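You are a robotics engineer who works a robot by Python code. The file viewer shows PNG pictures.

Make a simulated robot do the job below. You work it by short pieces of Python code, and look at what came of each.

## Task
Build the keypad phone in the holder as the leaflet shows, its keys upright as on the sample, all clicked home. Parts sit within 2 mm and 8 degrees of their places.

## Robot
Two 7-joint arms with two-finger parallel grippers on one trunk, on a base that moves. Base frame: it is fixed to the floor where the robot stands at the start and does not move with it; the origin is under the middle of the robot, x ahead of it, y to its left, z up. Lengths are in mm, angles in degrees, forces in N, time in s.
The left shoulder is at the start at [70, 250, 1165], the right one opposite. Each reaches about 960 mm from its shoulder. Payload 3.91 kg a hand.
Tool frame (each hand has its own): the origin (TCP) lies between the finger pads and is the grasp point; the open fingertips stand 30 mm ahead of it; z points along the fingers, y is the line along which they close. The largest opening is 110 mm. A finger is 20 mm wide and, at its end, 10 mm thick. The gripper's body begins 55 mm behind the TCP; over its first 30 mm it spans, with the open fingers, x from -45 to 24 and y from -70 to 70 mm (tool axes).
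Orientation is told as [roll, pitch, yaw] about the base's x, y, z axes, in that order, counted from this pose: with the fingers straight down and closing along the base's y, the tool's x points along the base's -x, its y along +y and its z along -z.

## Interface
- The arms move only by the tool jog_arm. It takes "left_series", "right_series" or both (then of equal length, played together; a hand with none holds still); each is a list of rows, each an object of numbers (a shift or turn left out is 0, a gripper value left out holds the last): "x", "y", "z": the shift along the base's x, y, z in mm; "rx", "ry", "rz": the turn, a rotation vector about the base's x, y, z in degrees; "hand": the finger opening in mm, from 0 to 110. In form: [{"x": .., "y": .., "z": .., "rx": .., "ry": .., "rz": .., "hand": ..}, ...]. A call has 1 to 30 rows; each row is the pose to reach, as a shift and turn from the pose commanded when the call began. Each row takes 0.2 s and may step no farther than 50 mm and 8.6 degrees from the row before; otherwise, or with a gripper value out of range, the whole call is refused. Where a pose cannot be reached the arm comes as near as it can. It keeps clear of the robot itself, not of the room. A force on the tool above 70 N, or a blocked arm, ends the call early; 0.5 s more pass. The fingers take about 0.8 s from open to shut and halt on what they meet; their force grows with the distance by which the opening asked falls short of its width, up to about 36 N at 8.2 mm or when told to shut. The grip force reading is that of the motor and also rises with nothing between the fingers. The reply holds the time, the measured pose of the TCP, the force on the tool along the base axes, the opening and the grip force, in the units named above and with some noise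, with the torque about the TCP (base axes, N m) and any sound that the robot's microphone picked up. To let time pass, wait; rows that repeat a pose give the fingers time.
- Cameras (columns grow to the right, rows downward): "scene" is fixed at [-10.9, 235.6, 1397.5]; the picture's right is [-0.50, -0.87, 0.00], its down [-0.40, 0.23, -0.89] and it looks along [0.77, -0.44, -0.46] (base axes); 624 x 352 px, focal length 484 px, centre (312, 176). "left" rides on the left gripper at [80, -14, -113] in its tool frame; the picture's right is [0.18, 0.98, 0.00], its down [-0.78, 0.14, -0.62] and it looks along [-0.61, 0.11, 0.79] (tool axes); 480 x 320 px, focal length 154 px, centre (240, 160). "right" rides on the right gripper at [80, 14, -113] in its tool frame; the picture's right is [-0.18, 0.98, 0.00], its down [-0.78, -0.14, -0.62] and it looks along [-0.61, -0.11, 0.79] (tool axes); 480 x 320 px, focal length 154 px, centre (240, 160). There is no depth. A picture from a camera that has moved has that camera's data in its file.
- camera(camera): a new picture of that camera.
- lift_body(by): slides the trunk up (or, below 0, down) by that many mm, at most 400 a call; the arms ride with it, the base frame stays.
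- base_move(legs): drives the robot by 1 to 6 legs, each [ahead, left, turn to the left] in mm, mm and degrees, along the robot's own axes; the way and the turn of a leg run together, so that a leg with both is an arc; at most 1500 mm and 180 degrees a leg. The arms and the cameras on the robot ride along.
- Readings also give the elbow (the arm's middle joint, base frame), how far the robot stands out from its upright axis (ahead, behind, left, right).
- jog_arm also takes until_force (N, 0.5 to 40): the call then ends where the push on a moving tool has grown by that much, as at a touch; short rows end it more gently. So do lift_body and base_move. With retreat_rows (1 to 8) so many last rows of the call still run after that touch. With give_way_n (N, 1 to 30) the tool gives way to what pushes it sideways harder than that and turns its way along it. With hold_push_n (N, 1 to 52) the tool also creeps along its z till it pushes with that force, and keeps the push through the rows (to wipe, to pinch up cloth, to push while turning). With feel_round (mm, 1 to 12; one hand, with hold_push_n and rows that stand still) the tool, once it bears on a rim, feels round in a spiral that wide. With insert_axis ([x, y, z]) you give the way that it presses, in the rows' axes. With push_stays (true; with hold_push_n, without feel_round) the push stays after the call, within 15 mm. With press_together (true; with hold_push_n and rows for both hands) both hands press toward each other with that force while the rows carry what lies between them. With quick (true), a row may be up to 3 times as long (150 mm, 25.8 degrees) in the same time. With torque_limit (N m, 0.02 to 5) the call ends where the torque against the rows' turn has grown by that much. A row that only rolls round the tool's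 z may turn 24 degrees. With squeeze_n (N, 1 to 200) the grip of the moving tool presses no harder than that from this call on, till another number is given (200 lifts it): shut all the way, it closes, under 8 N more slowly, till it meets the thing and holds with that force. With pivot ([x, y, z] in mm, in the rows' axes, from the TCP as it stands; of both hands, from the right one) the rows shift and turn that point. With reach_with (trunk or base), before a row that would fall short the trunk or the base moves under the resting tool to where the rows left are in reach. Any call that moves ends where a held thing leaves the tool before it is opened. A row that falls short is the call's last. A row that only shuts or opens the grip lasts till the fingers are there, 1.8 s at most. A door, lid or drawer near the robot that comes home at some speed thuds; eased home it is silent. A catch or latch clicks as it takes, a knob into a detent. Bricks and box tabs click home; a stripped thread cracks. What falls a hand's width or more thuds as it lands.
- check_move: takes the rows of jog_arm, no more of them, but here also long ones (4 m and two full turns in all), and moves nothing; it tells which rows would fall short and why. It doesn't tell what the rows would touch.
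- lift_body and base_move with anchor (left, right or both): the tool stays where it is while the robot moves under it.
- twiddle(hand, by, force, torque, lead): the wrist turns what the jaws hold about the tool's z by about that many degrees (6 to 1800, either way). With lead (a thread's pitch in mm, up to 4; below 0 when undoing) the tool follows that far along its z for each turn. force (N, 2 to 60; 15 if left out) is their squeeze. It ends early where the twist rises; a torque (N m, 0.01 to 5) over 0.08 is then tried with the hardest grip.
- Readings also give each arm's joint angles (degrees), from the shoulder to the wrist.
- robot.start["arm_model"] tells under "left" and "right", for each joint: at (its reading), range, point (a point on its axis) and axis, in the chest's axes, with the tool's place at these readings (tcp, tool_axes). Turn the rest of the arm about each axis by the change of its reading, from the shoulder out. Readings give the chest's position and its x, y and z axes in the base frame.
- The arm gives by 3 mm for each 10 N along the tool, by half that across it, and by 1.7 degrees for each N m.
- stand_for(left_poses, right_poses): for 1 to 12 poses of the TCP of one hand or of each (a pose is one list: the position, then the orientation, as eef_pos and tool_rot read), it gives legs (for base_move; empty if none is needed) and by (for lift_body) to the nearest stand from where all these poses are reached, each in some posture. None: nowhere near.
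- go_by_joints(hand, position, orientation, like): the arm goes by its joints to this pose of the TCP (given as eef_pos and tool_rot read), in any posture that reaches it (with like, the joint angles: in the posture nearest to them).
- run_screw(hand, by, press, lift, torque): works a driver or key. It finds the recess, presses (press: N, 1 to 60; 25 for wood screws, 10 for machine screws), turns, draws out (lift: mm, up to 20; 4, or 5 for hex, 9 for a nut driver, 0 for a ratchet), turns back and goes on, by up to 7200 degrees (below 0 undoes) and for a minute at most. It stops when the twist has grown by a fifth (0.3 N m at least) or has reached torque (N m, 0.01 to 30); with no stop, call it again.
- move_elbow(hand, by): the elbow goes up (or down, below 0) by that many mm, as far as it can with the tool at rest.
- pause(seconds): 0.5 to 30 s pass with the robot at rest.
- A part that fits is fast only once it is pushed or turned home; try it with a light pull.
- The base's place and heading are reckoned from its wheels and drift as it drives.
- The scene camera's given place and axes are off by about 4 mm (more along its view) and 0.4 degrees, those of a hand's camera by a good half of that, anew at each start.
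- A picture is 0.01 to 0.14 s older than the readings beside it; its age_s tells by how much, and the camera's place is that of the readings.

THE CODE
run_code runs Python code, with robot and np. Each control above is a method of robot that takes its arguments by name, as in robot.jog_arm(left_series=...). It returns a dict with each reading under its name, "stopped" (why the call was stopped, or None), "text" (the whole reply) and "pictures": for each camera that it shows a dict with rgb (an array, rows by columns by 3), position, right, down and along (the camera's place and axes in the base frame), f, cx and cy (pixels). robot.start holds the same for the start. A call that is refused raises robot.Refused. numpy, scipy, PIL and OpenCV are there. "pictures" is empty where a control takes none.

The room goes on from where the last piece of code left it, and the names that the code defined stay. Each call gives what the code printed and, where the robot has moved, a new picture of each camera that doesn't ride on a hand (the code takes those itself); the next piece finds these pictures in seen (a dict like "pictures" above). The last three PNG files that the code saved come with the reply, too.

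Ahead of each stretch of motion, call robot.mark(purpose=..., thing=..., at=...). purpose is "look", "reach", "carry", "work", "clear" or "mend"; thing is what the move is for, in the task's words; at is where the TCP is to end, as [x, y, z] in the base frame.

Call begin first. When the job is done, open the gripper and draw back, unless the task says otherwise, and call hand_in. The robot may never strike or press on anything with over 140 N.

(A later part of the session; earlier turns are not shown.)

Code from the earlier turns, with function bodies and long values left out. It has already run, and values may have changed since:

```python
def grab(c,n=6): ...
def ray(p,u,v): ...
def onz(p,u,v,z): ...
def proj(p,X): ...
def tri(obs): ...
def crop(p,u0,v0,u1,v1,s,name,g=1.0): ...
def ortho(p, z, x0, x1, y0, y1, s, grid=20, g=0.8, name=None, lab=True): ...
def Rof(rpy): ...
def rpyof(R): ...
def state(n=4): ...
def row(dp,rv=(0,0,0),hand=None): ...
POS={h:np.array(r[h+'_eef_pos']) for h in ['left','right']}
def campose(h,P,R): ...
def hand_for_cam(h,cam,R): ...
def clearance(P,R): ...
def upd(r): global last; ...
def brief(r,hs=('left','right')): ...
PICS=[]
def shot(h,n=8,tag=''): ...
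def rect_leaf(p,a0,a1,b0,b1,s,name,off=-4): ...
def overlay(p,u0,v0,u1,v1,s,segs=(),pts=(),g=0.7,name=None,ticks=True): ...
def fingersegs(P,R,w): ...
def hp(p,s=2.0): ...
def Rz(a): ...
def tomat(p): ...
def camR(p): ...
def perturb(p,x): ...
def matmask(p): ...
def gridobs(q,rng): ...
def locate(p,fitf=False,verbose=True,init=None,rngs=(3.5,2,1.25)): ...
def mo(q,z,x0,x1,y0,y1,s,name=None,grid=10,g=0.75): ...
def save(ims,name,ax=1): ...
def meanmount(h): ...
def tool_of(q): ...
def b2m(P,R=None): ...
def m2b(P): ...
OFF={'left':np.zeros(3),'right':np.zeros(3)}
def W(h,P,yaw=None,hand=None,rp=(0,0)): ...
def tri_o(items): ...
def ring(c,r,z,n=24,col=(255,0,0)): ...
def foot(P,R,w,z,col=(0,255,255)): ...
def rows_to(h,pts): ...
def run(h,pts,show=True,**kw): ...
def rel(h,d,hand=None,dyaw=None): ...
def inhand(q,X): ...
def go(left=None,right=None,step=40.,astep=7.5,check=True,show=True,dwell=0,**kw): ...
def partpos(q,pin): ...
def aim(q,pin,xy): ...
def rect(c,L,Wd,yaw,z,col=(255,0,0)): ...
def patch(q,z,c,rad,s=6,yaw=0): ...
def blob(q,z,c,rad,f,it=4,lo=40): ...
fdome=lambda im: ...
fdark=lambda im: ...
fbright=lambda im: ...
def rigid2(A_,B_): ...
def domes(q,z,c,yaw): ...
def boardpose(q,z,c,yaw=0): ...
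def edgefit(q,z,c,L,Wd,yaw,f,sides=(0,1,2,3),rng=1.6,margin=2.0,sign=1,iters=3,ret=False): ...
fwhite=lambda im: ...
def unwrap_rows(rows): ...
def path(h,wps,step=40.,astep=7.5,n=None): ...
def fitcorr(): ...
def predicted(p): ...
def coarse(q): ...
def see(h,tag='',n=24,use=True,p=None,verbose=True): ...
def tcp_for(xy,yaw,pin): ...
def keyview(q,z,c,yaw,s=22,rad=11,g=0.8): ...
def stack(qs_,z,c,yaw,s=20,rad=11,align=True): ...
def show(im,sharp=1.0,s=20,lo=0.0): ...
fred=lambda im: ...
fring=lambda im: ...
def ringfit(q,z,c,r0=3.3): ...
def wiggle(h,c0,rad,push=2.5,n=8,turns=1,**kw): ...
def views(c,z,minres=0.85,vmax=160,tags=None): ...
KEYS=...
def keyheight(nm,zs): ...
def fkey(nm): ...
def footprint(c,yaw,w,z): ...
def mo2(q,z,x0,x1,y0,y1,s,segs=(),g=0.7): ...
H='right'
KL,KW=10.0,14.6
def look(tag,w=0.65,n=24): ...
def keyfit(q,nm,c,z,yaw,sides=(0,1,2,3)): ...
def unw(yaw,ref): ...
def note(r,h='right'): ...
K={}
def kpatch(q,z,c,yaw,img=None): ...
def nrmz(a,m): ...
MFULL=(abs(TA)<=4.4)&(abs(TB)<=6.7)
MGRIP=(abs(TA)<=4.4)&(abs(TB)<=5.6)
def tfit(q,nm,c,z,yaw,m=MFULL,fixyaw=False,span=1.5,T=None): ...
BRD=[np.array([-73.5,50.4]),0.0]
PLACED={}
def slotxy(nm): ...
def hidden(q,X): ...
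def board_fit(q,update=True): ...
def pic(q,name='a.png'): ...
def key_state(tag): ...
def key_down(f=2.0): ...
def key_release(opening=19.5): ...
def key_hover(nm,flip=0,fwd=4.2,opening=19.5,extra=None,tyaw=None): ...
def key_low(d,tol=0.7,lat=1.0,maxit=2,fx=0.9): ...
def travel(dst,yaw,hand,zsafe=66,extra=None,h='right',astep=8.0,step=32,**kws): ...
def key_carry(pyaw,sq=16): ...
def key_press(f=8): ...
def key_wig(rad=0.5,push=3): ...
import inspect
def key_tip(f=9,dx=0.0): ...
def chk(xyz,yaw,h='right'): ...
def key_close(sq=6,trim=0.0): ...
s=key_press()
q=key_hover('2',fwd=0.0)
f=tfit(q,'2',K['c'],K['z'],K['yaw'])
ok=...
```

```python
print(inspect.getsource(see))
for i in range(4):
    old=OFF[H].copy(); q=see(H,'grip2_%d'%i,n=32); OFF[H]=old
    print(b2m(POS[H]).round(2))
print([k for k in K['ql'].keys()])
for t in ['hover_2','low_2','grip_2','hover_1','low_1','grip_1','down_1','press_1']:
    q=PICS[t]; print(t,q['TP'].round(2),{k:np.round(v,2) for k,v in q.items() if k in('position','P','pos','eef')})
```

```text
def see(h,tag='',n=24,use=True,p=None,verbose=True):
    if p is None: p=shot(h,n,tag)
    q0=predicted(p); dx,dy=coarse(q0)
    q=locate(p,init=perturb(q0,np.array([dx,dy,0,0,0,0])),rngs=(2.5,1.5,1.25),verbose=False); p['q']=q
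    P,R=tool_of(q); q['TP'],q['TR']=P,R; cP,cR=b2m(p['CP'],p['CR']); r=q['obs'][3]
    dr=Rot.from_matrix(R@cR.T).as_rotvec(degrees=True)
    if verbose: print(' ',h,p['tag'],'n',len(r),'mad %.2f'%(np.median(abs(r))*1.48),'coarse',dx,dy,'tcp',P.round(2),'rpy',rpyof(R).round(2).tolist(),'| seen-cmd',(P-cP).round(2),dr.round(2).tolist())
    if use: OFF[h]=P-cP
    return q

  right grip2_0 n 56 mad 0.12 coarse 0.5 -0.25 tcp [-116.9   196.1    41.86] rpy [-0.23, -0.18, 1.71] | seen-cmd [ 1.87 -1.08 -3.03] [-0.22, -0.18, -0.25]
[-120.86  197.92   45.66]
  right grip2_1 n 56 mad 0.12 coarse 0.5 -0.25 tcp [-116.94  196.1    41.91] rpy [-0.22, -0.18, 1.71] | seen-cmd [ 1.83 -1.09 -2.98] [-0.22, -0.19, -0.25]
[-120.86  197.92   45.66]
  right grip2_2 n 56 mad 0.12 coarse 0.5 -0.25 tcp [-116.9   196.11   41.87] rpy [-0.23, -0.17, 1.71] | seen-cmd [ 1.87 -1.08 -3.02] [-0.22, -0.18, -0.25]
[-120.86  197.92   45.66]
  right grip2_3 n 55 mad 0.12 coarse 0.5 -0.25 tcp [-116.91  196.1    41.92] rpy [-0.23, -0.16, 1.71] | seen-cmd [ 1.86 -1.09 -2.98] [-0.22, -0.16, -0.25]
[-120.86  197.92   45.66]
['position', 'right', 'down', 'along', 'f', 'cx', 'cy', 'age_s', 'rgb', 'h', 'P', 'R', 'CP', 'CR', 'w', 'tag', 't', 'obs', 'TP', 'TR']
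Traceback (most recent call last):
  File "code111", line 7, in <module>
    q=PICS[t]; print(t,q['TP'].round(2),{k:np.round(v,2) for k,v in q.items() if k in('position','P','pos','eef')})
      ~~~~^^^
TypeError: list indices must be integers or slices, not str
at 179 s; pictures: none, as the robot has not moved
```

```python
for p in PICS[-26:]:
    q=p.get('q',p)
    if 'TP' in q:
        P,R=b2m(p['P'],p['R']); cP,cR=b2m(p['CP'],p['CR'])
        print(p['tag'].ljust(11),'seen',q['TP'].round(2),'read',P.round(2),'cmd',cP.round(2),'seen-read',(q['TP']-P).round(2),'rpy',rpyof(q['TR']).round(2),rpyof(R).round(2))
```

```text
down_MENU   seen [-46.69  51.48  55.92] read [-49.75  52.98  60.36] cmd [-48.9   52.45  60.36] seen-read [ 3.06 -1.5  -4.44] rpy [-0.2  -0.14  0.25] [-0.1   0.    0.35]
tip0_MENU   seen [-47.73  51.74  61.16] read [-50.93  53.35  65.46] cmd [-50.4   52.45  65.86] seen-read [ 3.2  -1.61 -4.3 ] rpy [ 0.08 -0.23  0.27] [ 0.   -0.1   0.45]
tip1_MENU   seen [-46.72  51.68  55.91] read [-49.34  53.16  60.66] cmd [-50.4   52.45  60.66] seen-read [ 2.62 -1.48 -4.75] rpy [ 0.07 -0.18  0.28] [ 0.   -0.1   0.45]
hover_1     seen [-46.12 231.8   49.26] read [-49.03 234.47  53.66] cmd [-49.37 234.98  54.72] seen-read [ 2.91 -2.66 -4.4 ] rpy [ 0.02 -0.55  0.77] [-0.1  -0.3   0.75]
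low_1       seen [-47.26 234.84  39.56] read [-50.23 236.14  42.96] cmd [-49.58 236.81  45.7 ] seen-read [ 2.97 -1.3  -3.4 ] rpy [ 0.19 -0.59  1.25] [ 0.   -0.4   1.35]
low_1       seen [-45.94 234.24  40.61] read [-49.04 235.87  45.26] cmd [-48.94 236.3   46.29] seen-read [ 3.1  -1.63 -4.65] rpy [ 0.21 -0.56  1.26] [ 0.1  -0.2   1.35]
grip_1      seen [-46.39 234.34  40.73] read [-49.44 235.99  45.36] cmd [-48.94 236.3   46.29] seen-read [ 3.04 -1.66 -4.63] rpy [ 0.11 -0.44  1.26] [-0.   -0.1   1.35]
over_1      seen [-64.71  69.12  62.95] read [-66.96  71.65  66.76] cmd [-68.47  69.58  69.01] seen-read [ 2.25 -2.53 -3.81] rpy [ 0.08 -0.44 -0.29] [ 0.   -0.3  -0.15]
down_1      seen [-66.61  67.6   55.  ] read [-68.93  68.86  58.76] cmd [-69.32  68.17  58.76] seen-read [ 2.32 -1.26 -3.76] rpy [-0.04 -0.49  0.18] [-0.1  -0.3   0.25]
press_1     seen [-65.94  67.22  54.22] read [-68.82  69.06  59.26] cmd [-69.01  68.11  59.26] seen-read [ 2.88 -1.84 -5.04] rpy [-0.01 -0.4   0.21] [ 0.   -0.2   0.25]
hover_3     seen [ 74.68 136.65  44.84] read [ 71.53 138.74  50.16] cmd [ 72.36 139.99  48.25] seen-read [ 3.15 -2.09 -5.32] rpy [  0.11  -0.36 -54.68] [  0.1   -0.2  -54.55]
low_3       seen [ 75.62 141.09  32.74] read [ 72.21 143.41  36.86] cmd [ 73.03 142.21  37.52] seen-read [ 3.41 -2.31 -4.12] rpy [  0.03  -0.4  -55.14] [ -0.1   -0.1  -55.25]
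low_3       seen [ 75.96 138.78  33.68] read [ 72.68 141.17  36.66] cmd [ 72.96 141.01  38.26] seen-read [ 3.28 -2.39 -2.98] rpy [  0.06  -0.39 -55.14] [ -0.1   -0.1  -55.25]
grip_3      seen [ 75.69 140.18  33.95] read [ 72.62 141.88  37.96] cmd [ 72.61 141.5   38.26] seen-read [ 3.07 -1.7  -4.01] rpy [  0.25  -0.24 -55.12] [  0.1   -0.1  -55.15]
over_3      seen [-67.52  35.47  63.44] read [-69.85  36.96  67.66] cmd [-69.48  36.34  67.69] seen-read [ 2.33 -1.49 -4.22] rpy [-0.12 -0.09 -0.22] [-0.2   0.1  -0.15]
down_3      seen [-65.65  34.43  54.97] read [-68.79  36.3   59.06] cmd [-69.01  35.8   59.06] seen-read [ 3.14 -1.86 -4.09] rpy [-0.13 -0.01  0.23] [-0.2   0.1   0.25]
press_3     seen [-66.48  34.4   53.89] read [-68.68  36.39  57.76] cmd [-69.25  35.94  57.76] seen-read [ 2.2  -1.99 -3.87] rpy [-0.13 -0.3   0.19] [-0.3  -0.2   0.35]
hover_2     seen [-115.2   196.74   50.86] read [-117.33  198.21   55.36] cmd [-118.66  197.65   54.03] seen-read [ 2.13 -1.47 -4.5 ] rpy [-0.21 -0.23  1.66] [-0.2  -0.3   1.75]
low_2       seen [-116.13  197.01   42.4 ] read [-119.46  199.44   46.96] cmd [-119.07  197.28   44.64] seen-read [ 3.34 -2.44 -4.56] rpy [-0.06 -0.34  1.73] [-0.2  -0.4   1.75]
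low_2       seen [-115.83  195.68   39.83] read [-119.68  197.45   45.36] cmd [-118.81  196.77   43.87] seen-read [ 3.86 -1.77 -5.53] rpy [-0.17 -0.39  1.66] [-0.2  -0.4   1.75]
low_2       seen [-116.28  196.19   41.18] read [-120.35  198.09   45.36] cmd [-118.77  197.18   44.9 ] seen-read [ 4.07 -1.9  -4.18] rpy [-0.17 -0.34  1.67] [-0.2  -0.4   1.75]
grip_2      seen [-116.93  196.1    41.85] read [-120.86  197.92   45.66] cmd [-118.77  197.18   44.9 ] seen-read [ 3.93 -1.83 -3.81] rpy [-0.23 -0.2   1.72] [-0.4  -0.2   1.75]
grip2_0     seen [-116.9   196.1    41.86] read [-120.86  197.92   45.66] cmd [-118.77  197.18   44.9 ] seen-read [ 3.96 -1.82 -3.8 ] rpy [-0.23 -0.18  1.71] [-0.4  -0.2   1.75]
grip2_1     seen [-116.94  196.1    41.91] read [-120.86  197.92   45.66] cmd [-118.77  197.18   44.9 ] seen-read [ 3.92 -1.83 -3.75] rpy [-0.22 -0.18  1.71] [-0.4  -0.2   1.75]
grip2_2     seen [-116.9   196.11   41.87] read [-120.86  197.92   45.66] cmd [-118.77  197.18   44.9 ] seen-read [ 3.96 -1.82 -3.79] rpy [-0.23 -0.17  1.71] [-0.4  -0.2   1.75]
grip2_3     seen [-116.91  196.1    41.92] read [-120.86  197.92   45.66] cmd [-118.77  197.18   44.9 ] seen-read [ 3.95 -1.82 -3.74] rpy [-0.23 -0.16  1.71] [-0.4  -0.2   1.75]
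at 179 s; pictures: none, as the robot has not moved
```

```python
K['pin'][2]=28.75;K['pin'][0]=-0.72
ok=key_carry(0,sq=13)
print(ok)
if ok: key_down()
```

```text
t 180.6 F [0.0, 0.6, -0.2] w 13.7 gf 10.6 J7 -101.3  []
  right over_2 n 238 mad 0.15 coarse 0.25 -1.0 tcp [-61.14  51.72  64.34] rpy [-0.14, -0.06, 0.0] | seen-cmd [ 3.   -0.45 -3.36] [-0.14, -0.06, 0.0]
  board [-72.89  50.56] yaw 0.30 n 9 res 0.09
  key [-60.39  51.35  35.59] in hand now [-0.53 -0.32 28.75] skew 2.5 ncc 0.9 pocket [-61.13  50.62]
True
  t 183.0 F [0.7, 0.0, -0.1] w 13.7 gf 11.0 J7 -101.9 stopped in row 9 (right hand): the force on the tool changed by as much as  []
  right down_2 n 228 mad 0.13 coarse -0.25 -0.25 tcp [-61.31  50.24  55.95] rpy [-0.02, -0.15, 0.33] | seen-cmd [ 3.32 -1.32 -3.91] [-0.02, -0.15, -0.14]
  board [-72.85  50.54] yaw 0.50 n 7 res 0.12
  key above seat 1.61 to go [-0.48  0.71] in hand now [-0.56 -0.29 28.75] skew 1.7 ncc 0.88 tips z 25.95
at 183 s; pictures: scene, a.png
```

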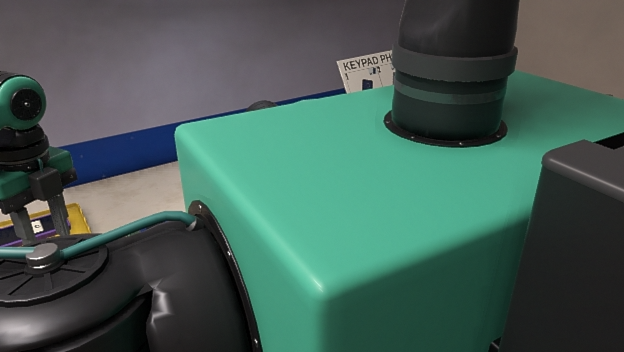

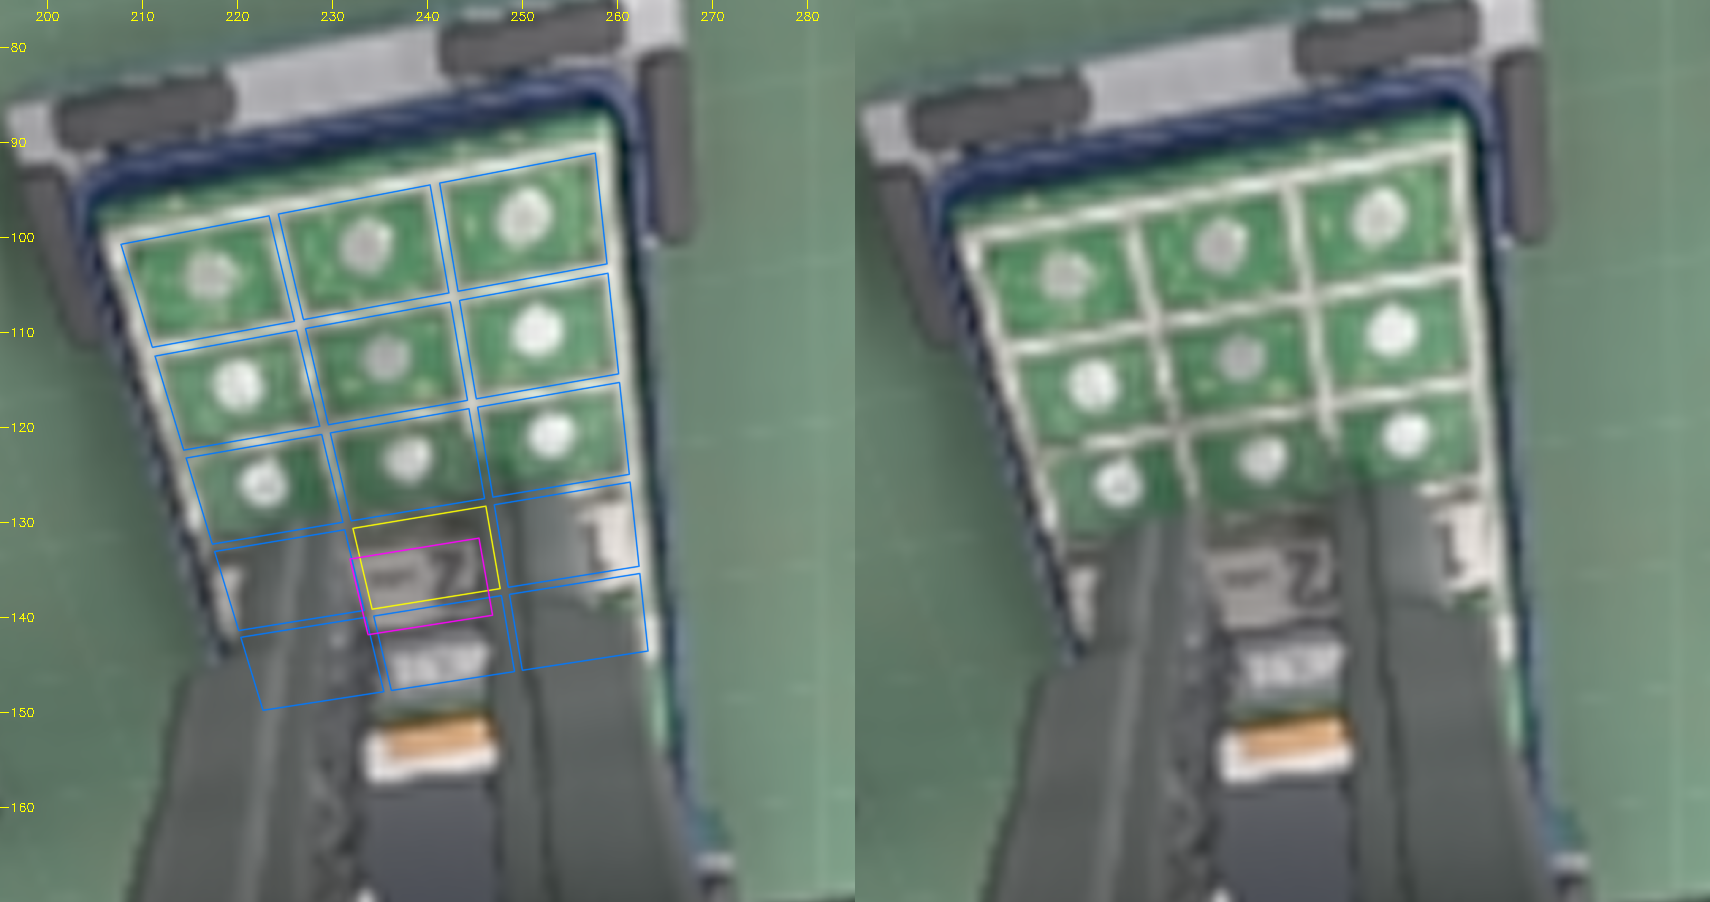

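```python
print(key_tip(9,dx=0))
```

```text
t 185.1 F [0.5, -0.5, 0.9] w 0.0 gf 10.4 J7 -101.7  []
  right tip0_2 n 239 mad 0.15 coarse -0.75 -0.5 tcp [-62.04  50.81  61.6 ] rpy [0.14, -0.16, 0.35] | seen-cmd [ 2.59 -0.75 -3.76] [0.14, -0.16, -0.12]
  t 187.7 F [-0.4, 0.2, -0.8] w 0.0 gf 9.8 J7 -102.0 stopped in row 10 (right hand): the force on the tool changed by as much as ['heard: snap']
  right tip1_2 n 241 mad 0.15 coarse -0.5 0.25 tcp [-61.6   50.17  55.92] rpy [0.15, -0.14, 0.38] | seen-cmd [ 3.04 -1.39 -3.64] [0.15, -0.14, -0.09]
  tips z 31.60 -> 25.92
True
at 188 s; pictures: scene, a.png
```

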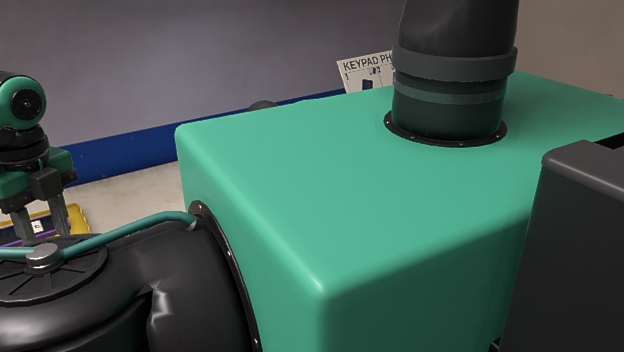

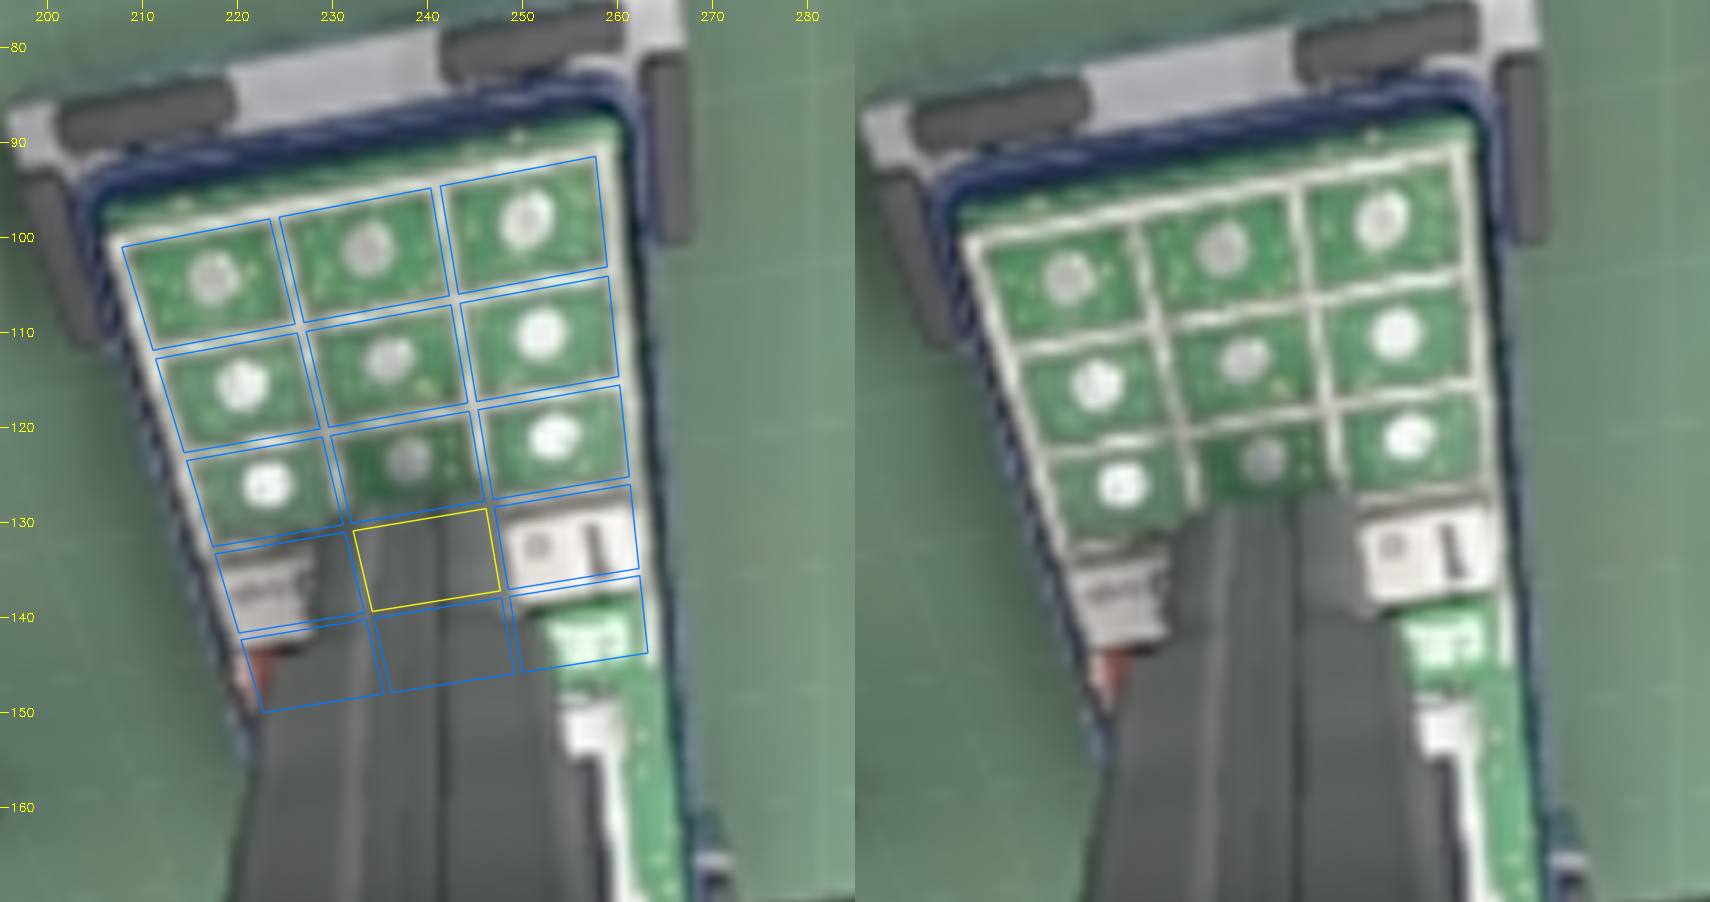

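```python
print(KEYS['4'])
q=key_hover('4',flip=-180,fwd=-4.4)
```

```text
(array([  64.945, -137.08 ]), 6.0, np.float64(131.1))
  t 190.1 F [-0.4, 0.1, 0.2] w 19.9 gf 0.0 J7 -87.0  []
  right hover_4 n 129 mad 0.15 coarse 0.25 0.5 tcp [  67.19 -142.25   42.84] rpy [0.25, -0.31, -48.76] | seen-cmd [ 2.1  -3.15 -3.83] [-0.07, -0.39, -0.06]
  key: template (array([  64.84, -137.02]), 131.3, 0.97) edges (array([  64.9 , -137.17]), np.float64(130.82), {0: np.float64(0.31), 1: np.float64(0.0), 2: np.float64(-0.15), 3: np.float64(0.15)}) was [  64.94 -137.08] 131.1
at 190 s; pictures: scene, b.png
```

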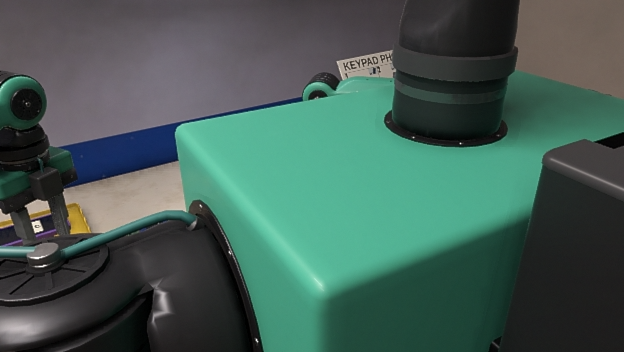

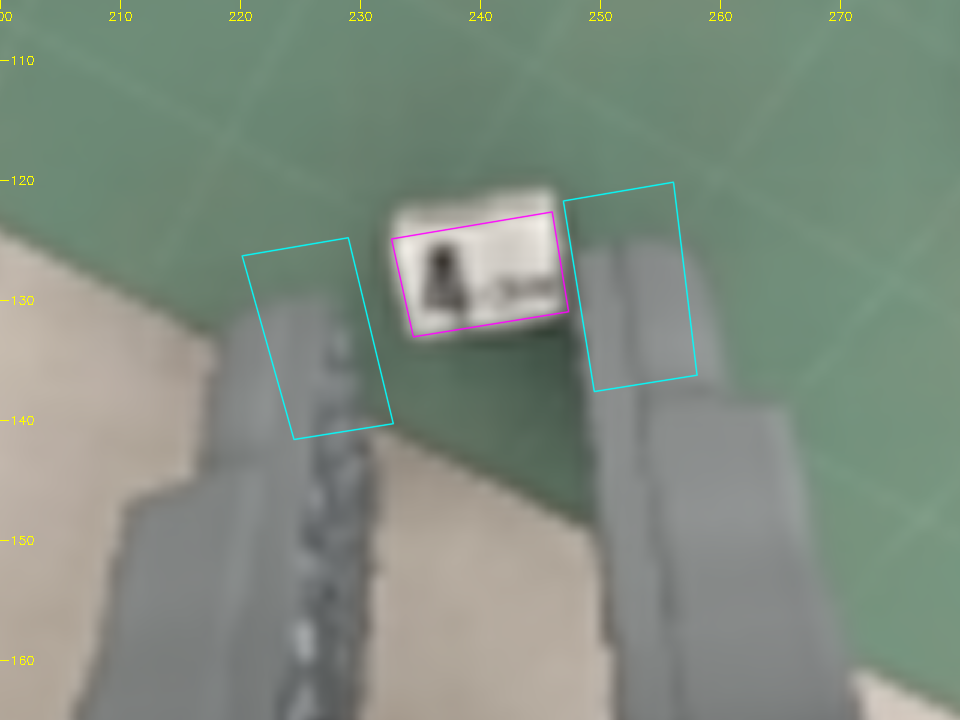

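```python
K['c']=np.array([64.88,-137.1])
ok=key_low(2.6,tol=0.6)
print(ok)
if ok: key_close(6,trim=0.4)
```

```text
t 191.0 F [-0.4, -0.5, 0.9] w 19.9 gf 0.0 J7 -87.1  []
  right low_4 n 123 mad 0.14 coarse -0.75 1.0 tcp [  68.46 -139.73   32.08] rpy [0.06, -0.34, -48.71] | seen-cmd [ 2.76 -2.24 -5.12] [-0.22, -0.27, -0.01]
  err [-0.49 -0.51  1.32] tool [-0.06 -0.7  -1.32]
  t 191.5 F [0.2, -1.0, 0.4] w 19.9 gf 0.1 J7 -87.0  []
  right low_4 n 123 mad 0.13 coarse 1.0 0.0 tcp [  68.19 -139.84   32.93] rpy [0.09, -0.3, -48.71] | seen-cmd [ 2.82 -1.99 -5.19] [-0.17, -0.27, -0.01]
  err [-0.22 -0.4   0.47] tool [-0.16 -0.42 -0.47]
True
  t 192.8 F [0.3, -0.5, -0.2] w 14.1 gf 7.5 J7 -87.1  []
  right grip_4 n 127 mad 0.14 coarse -0.5 -1.0 tcp [  68.4  -140.06   33.2 ] rpy [-0.1, -0.21, -48.72] | seen-cmd [ 3.12 -2.04 -4.92] [-0.22, -0.06, -0.02]
  in hand: before [ 4.64 -0.64 27.18] seen [ 4.18 -0.13 27.18] skew -0.3 ncc 0.97 grip depth 2.82
at 193 s; pictures: scene, a.png
```

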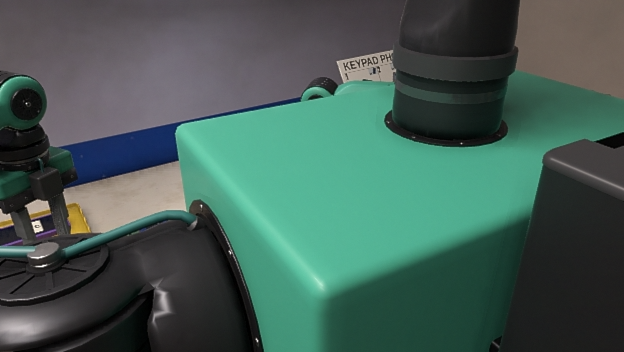

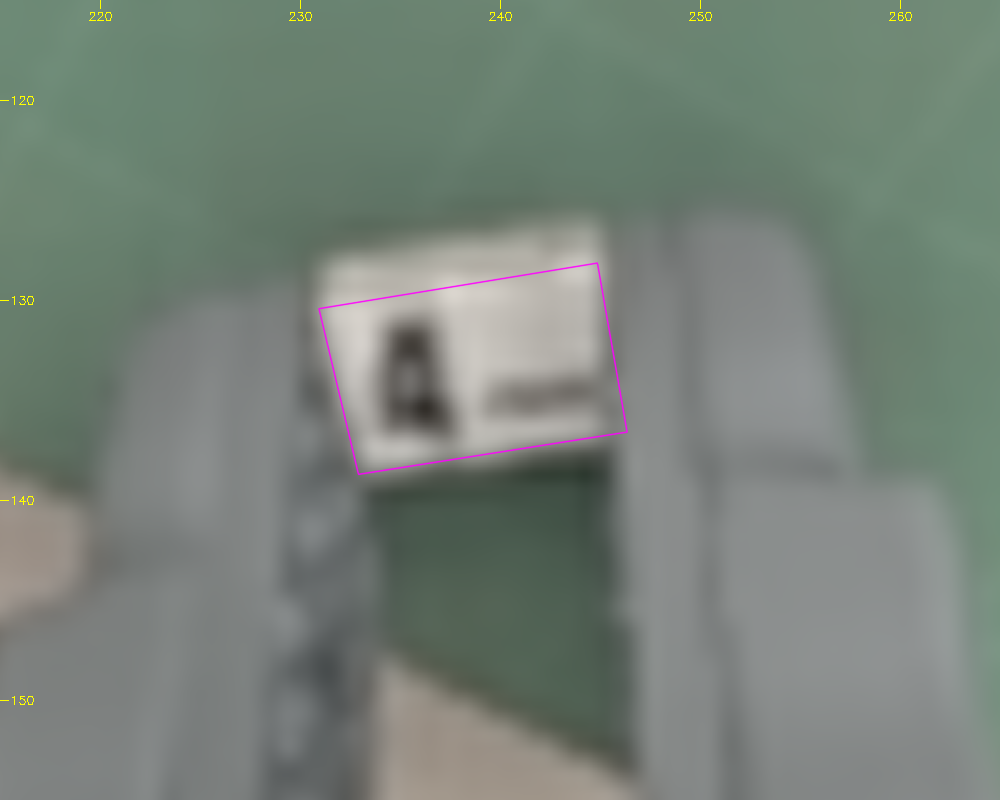

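```python
print(chk([-77,67,63],-180))
ok=key_carry(-180)
print(ok)
```

```text
every row is in reach
  t 197.0 F [-0.2, -0.9, -0.7] w 13.9 gf 13.6 J7 81.1  []
  right over_4 n 229 mad 0.15 coarse 0.5 -0.5 tcp [-76.7   66.73  63.39] rpy [0.24, -0.65, 179.75] | seen-cmd [ 3.41 -2.14 -4.36] [-0.24, 0.65, -0.25]
  board [-71.03  51.32] yaw 0.50 n 3 res 1.12
  key [-72.82  66.72  36.16] in hand now [ 4.12 -0.2  27.18] skew 0.0 ncc 0.96 pocket [-71.17  67.68]
True
at 197 s; pictures: scene, a.png
```

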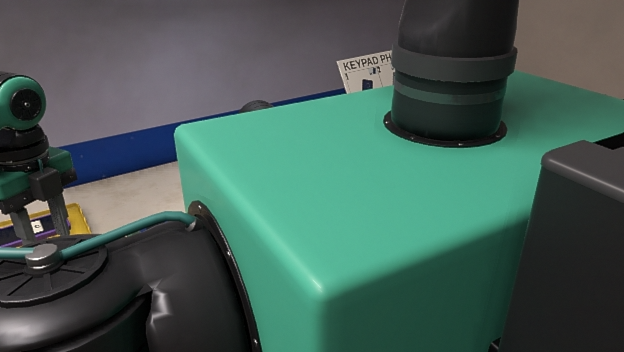

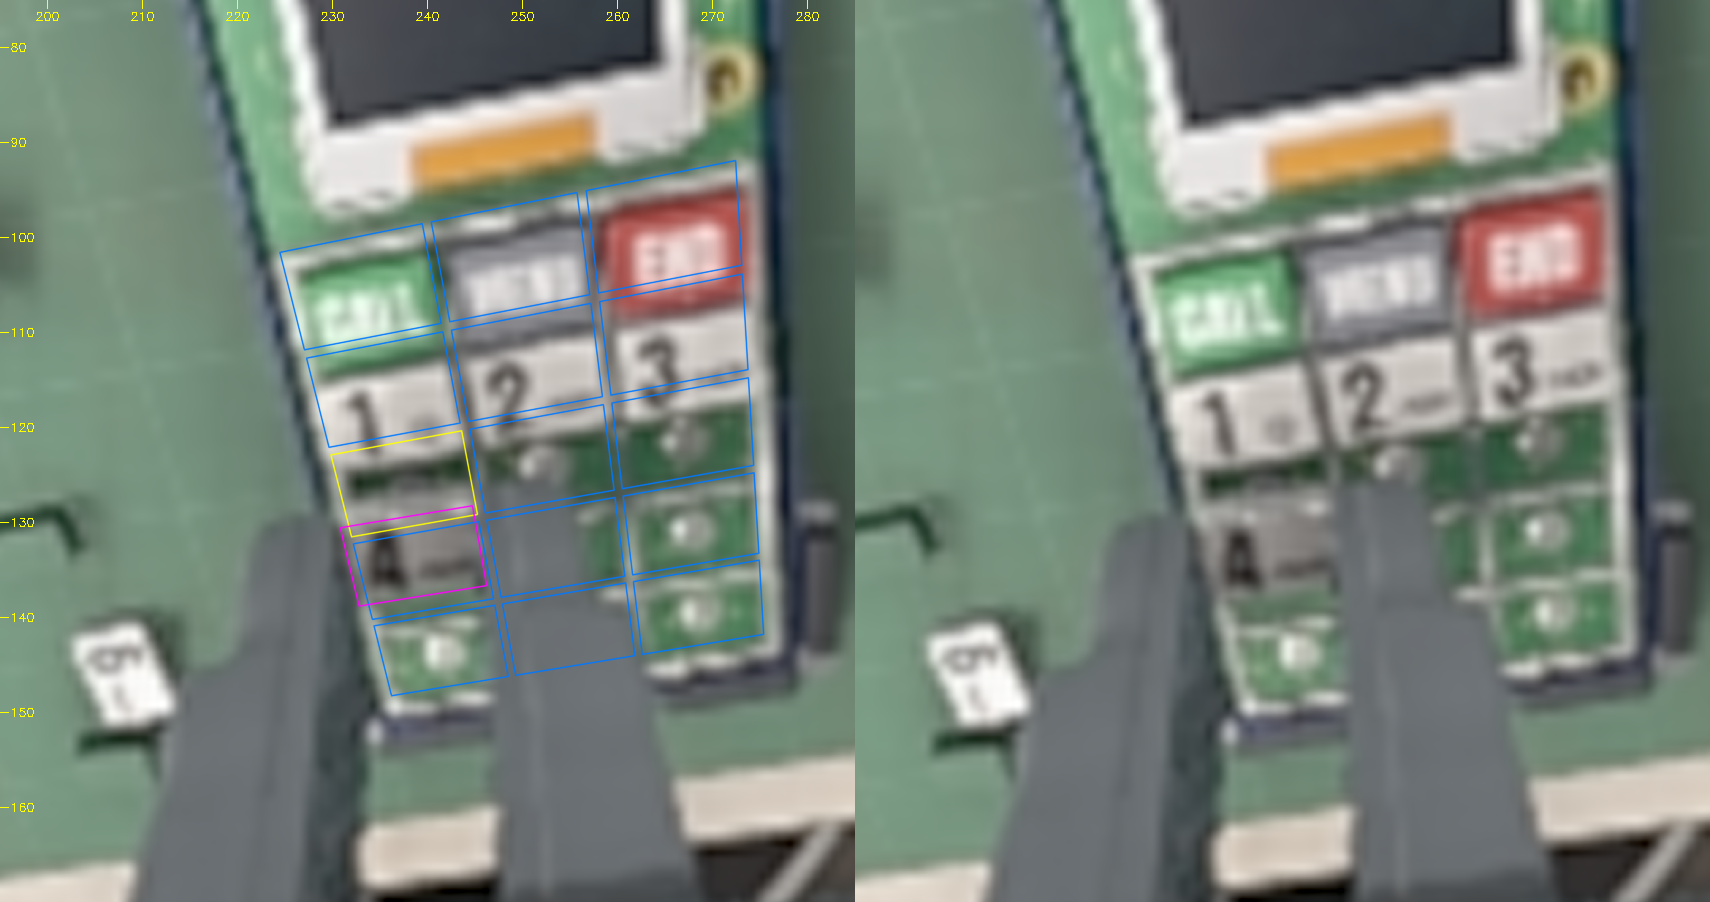

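```python
BRD[0]=np.array([-72.87,50.55]);BRD[1]=0.35
def seated(q,z,verbose=True):
    out={}
    for nm in PLACED:
        c=slotxy(nm)
        if any(hidden(q,[c[0]+a,c[1]+b,z]) for a,b in((0,0),(4,6),(-4,6),(4,-6),(-4,-6))): continue
        f=tfit(q,nm,c,z,BRD[1],fixyaw=True,span=1.0)
        if f[2]>0.8: out[nm]=f[0]
        if verbose: print('   ',nm,(f[0]-c).round(2),f[2])
    return out
for z in (25.6,):
    for p in PICS[-12:]:
        if p['tag'] in('tip1_2','tip0_2','over_2','down_2','over_4'):
            print(p['tag'],z); seated(p['q'],z)
```

```text
over_2 25.6
down_2 25.6
tip0_2 25.6
tip1_2 25.6
over_4 25.6
    CALL [ 0.09 -0.1 ] 0.97
    END [-0.09 -0.11] 0.99
    MENU [-0.05 -0.35] 0.98
    1 [-0.04 -0.01] 0.93
    3 [-0.3  -0.29] 0.96
    2 [-0.07 -0.07] 0.95
at 197 s; pictures: none, as the robot has not moved
```

```python
board_fit_domes=board_fit
def board_fit(q,update=True):
    near=q['position'][0]<BRD[0][0]-20
    s=seated(q,25.6,False)
    if near:
        old=(BRD[0].copy(),BRD[1]); r=board_fit_domes(q,False)
        if r is not None and np.linalg.norm(r[0]-old[0])<1.3 and abs(r[1])<1:
            if len(s)>=2: print('  (keys say',(old[0]+np.mean([s[n]-slotxy(n) for n in s],0)).round(2),len(s),')')
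            if update: BRD[0],BRD[1]=r
            return r
    if len(s)>=2:
        d=np.array([s[n]-slotxy(n) for n in s]); t=BRD[0]+np.median(d,0)*0.5+d.mean(0)*0.5
        print('  board from',len(s),'keys',t.round(2),'spread',d.std(0).round(2))
        if update: BRD[0]=t
        return t,BRD[1]
    print('  board: kept'); return None
board_fit(K['qo']); print(slotxy('4'))
key_down()
```

```text
board from 6 keys [-72.94  50.42] spread [0.12 0.12]
[-73.03794114  66.77647947]
  t 199.2 F [1.4, -1.2, -0.1] w 13.9 gf 13.9 J7 80.4 stopped in row 9 (right hand): the force on the tool changed by as much as  []
  right down_4 n 227 mad 0.15 coarse -0.25 -0.5 tcp [-77.43  67.57  54.39] rpy [0.51, -0.48, -179.54] | seen-cmd [ 2.76 -1.16 -3.87] [-0.51, 0.48, -0.06]
  board from 6 keys [-73.54  50.46] spread [0.1  0.11]
  key above seat 1.57 to go [-0.14 -0.84] in hand now [ 4.2  -0.2  27.18] skew 0.0 ncc 0.96 tips z 24.39
at 199 s; pictures: scene, a.png
```

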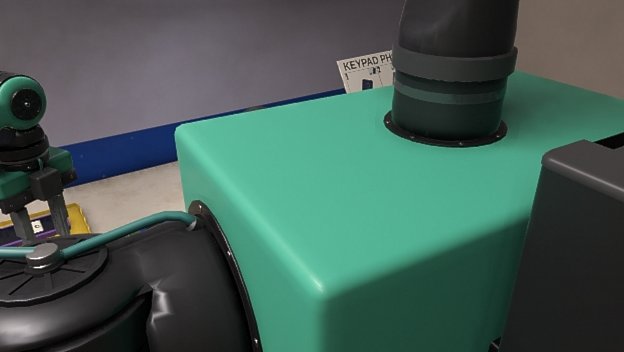

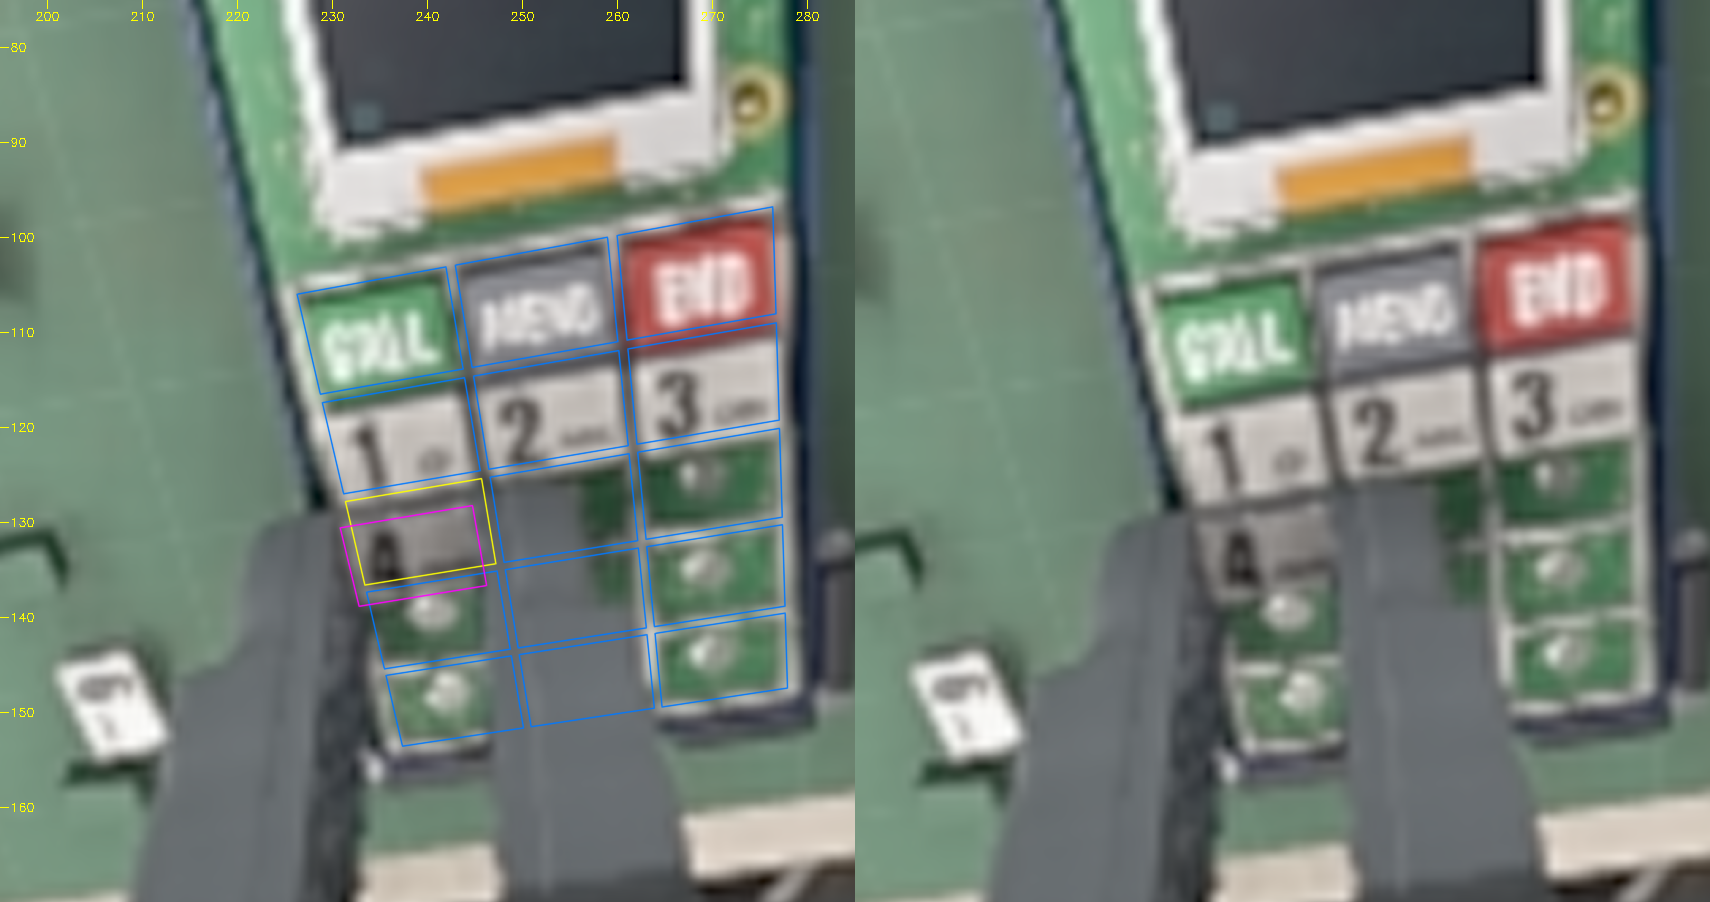

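```python
s=key_press()
print(s)
if s: key_release()
```

```text
t 201.0 F [1.3, -1.1, -1.7] w 13.9 gf 13.2 J7 80.2 stopped in row 6 (right hand): the force on the tool changed by as much as  ['heard: snap']
  right press_4 n 224 mad 0.16 coarse 0.25 -0.5 tcp [-76.86  67.18  53.77] rpy [0.51, -0.51, -179.55] | seen-cmd [ 3.4  -1.13 -4.09] [-0.51, 0.51, -0.07]
  board from 4 keys [-73.37  50.43] spread [0.17 0.15]
  key above seat 0.95 to go [-0.51 -0.48] in hand now [ 4.19 -0.19 27.18] skew 0.1 ncc 0.96 tips z 23.77
True
  t 201.5 F [-0.7, 0.2, -1.5] w 19.6 gf 0.1 J7 80.3  []
at 202 s; pictures: scene, a.png
```

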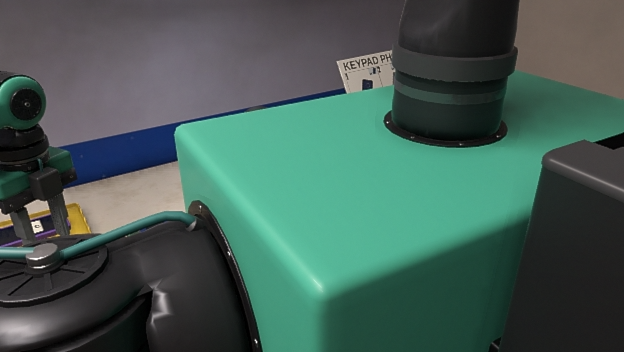

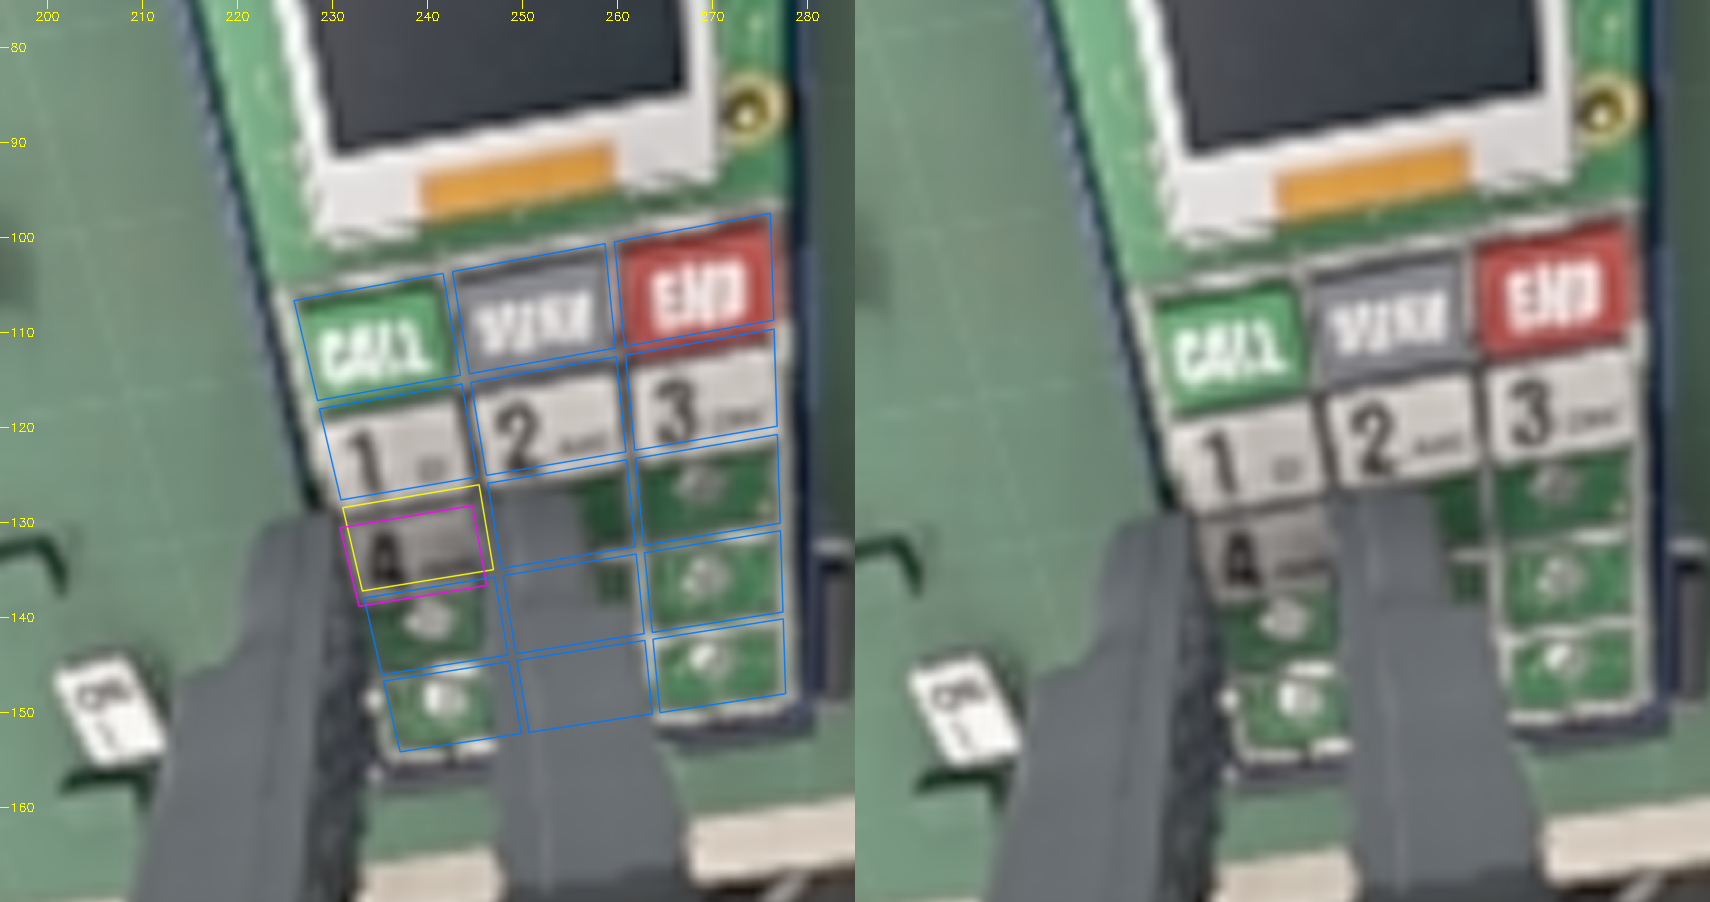

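```python
def lastq(tag): return [p['q'] for p in PICS if p['tag']==tag and 'q' in p][-1]
c,z,yaw=KEYS['6'];print(c,z,yaw)
t=tcp_for(c,yaw,(-4.4,-0.25))
segs=footprint(t,yaw,19.5,7)+rect(c,KL,KW,yaw,6,(255,0,255))
ims=[mo2(lastq(tg),7,-140,-60,85,145,9,segs) for tg in('down_1','over_4','hover_2')]
from PIL import Image
Image.fromarray(np.hstack(ims)).save('c.png')
```

```text
[-100.455  114.04 ] 6.0 -84.95
at 202 s; pictures: c.png
```

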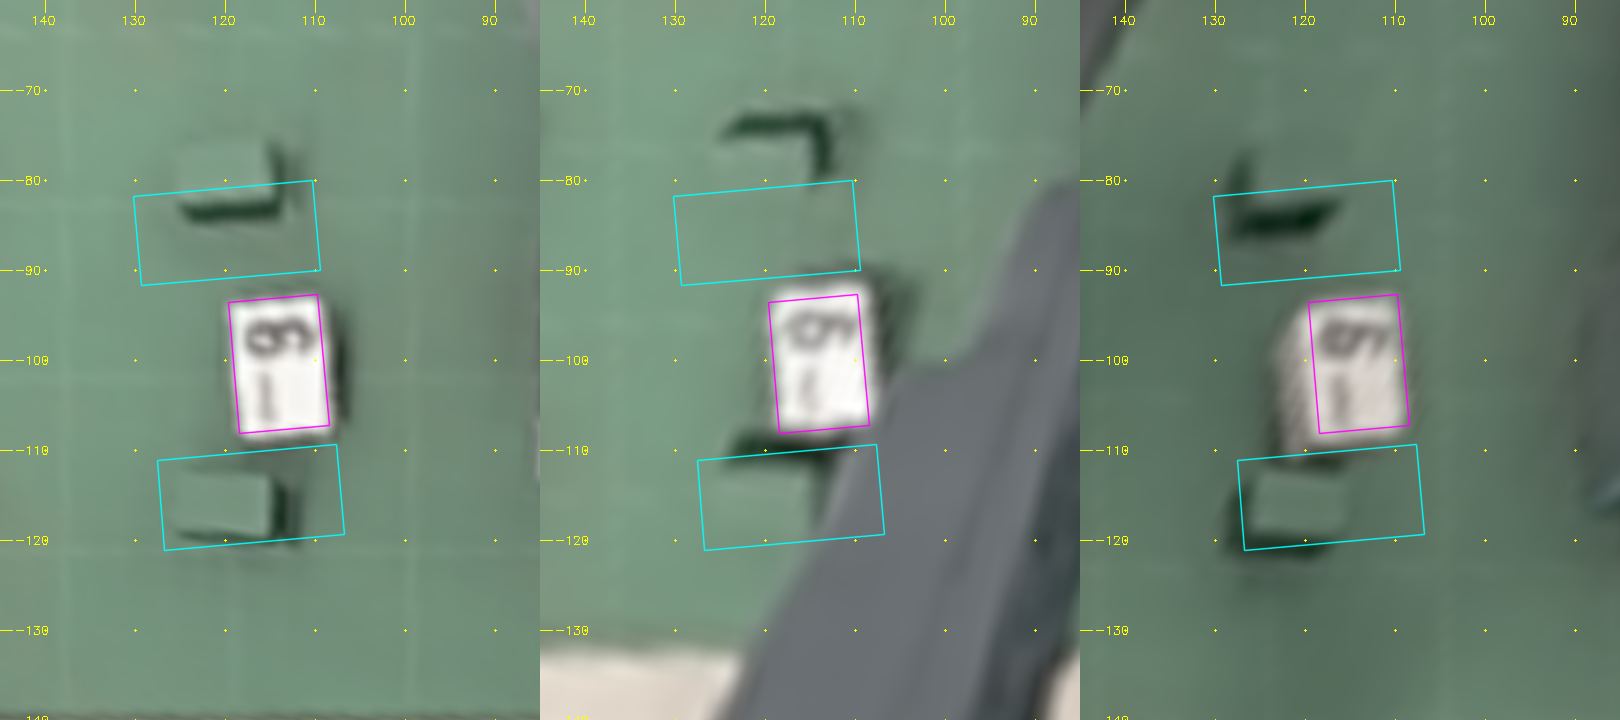

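```python
print(MGRIP.shape,MFULL.shape)
print(np.argwhere(MGRIP).min(0),np.argwhere(MGRIP).max(0),np.argwhere(MFULL).min(0),np.argwhere(MFULL).max(0))
t=tcp_for(c,yaw-90,(-2.5,-0.25))
segs=footprint(t,yaw-90,15,7)+rect(c,KL,KW,yaw,6,(255,0,255))
ims=[mo2(lastq(tg),7,-140,-60,75,145,9,segs) for tg in('down_1','over_4')]
Image.fromarray(np.hstack(ims)).save('c.png')
```

```text
(45, 63) (45, 63)
[5 9] [39 53] [5 5] [39 57]
at 202 s; pictures: c.png
```

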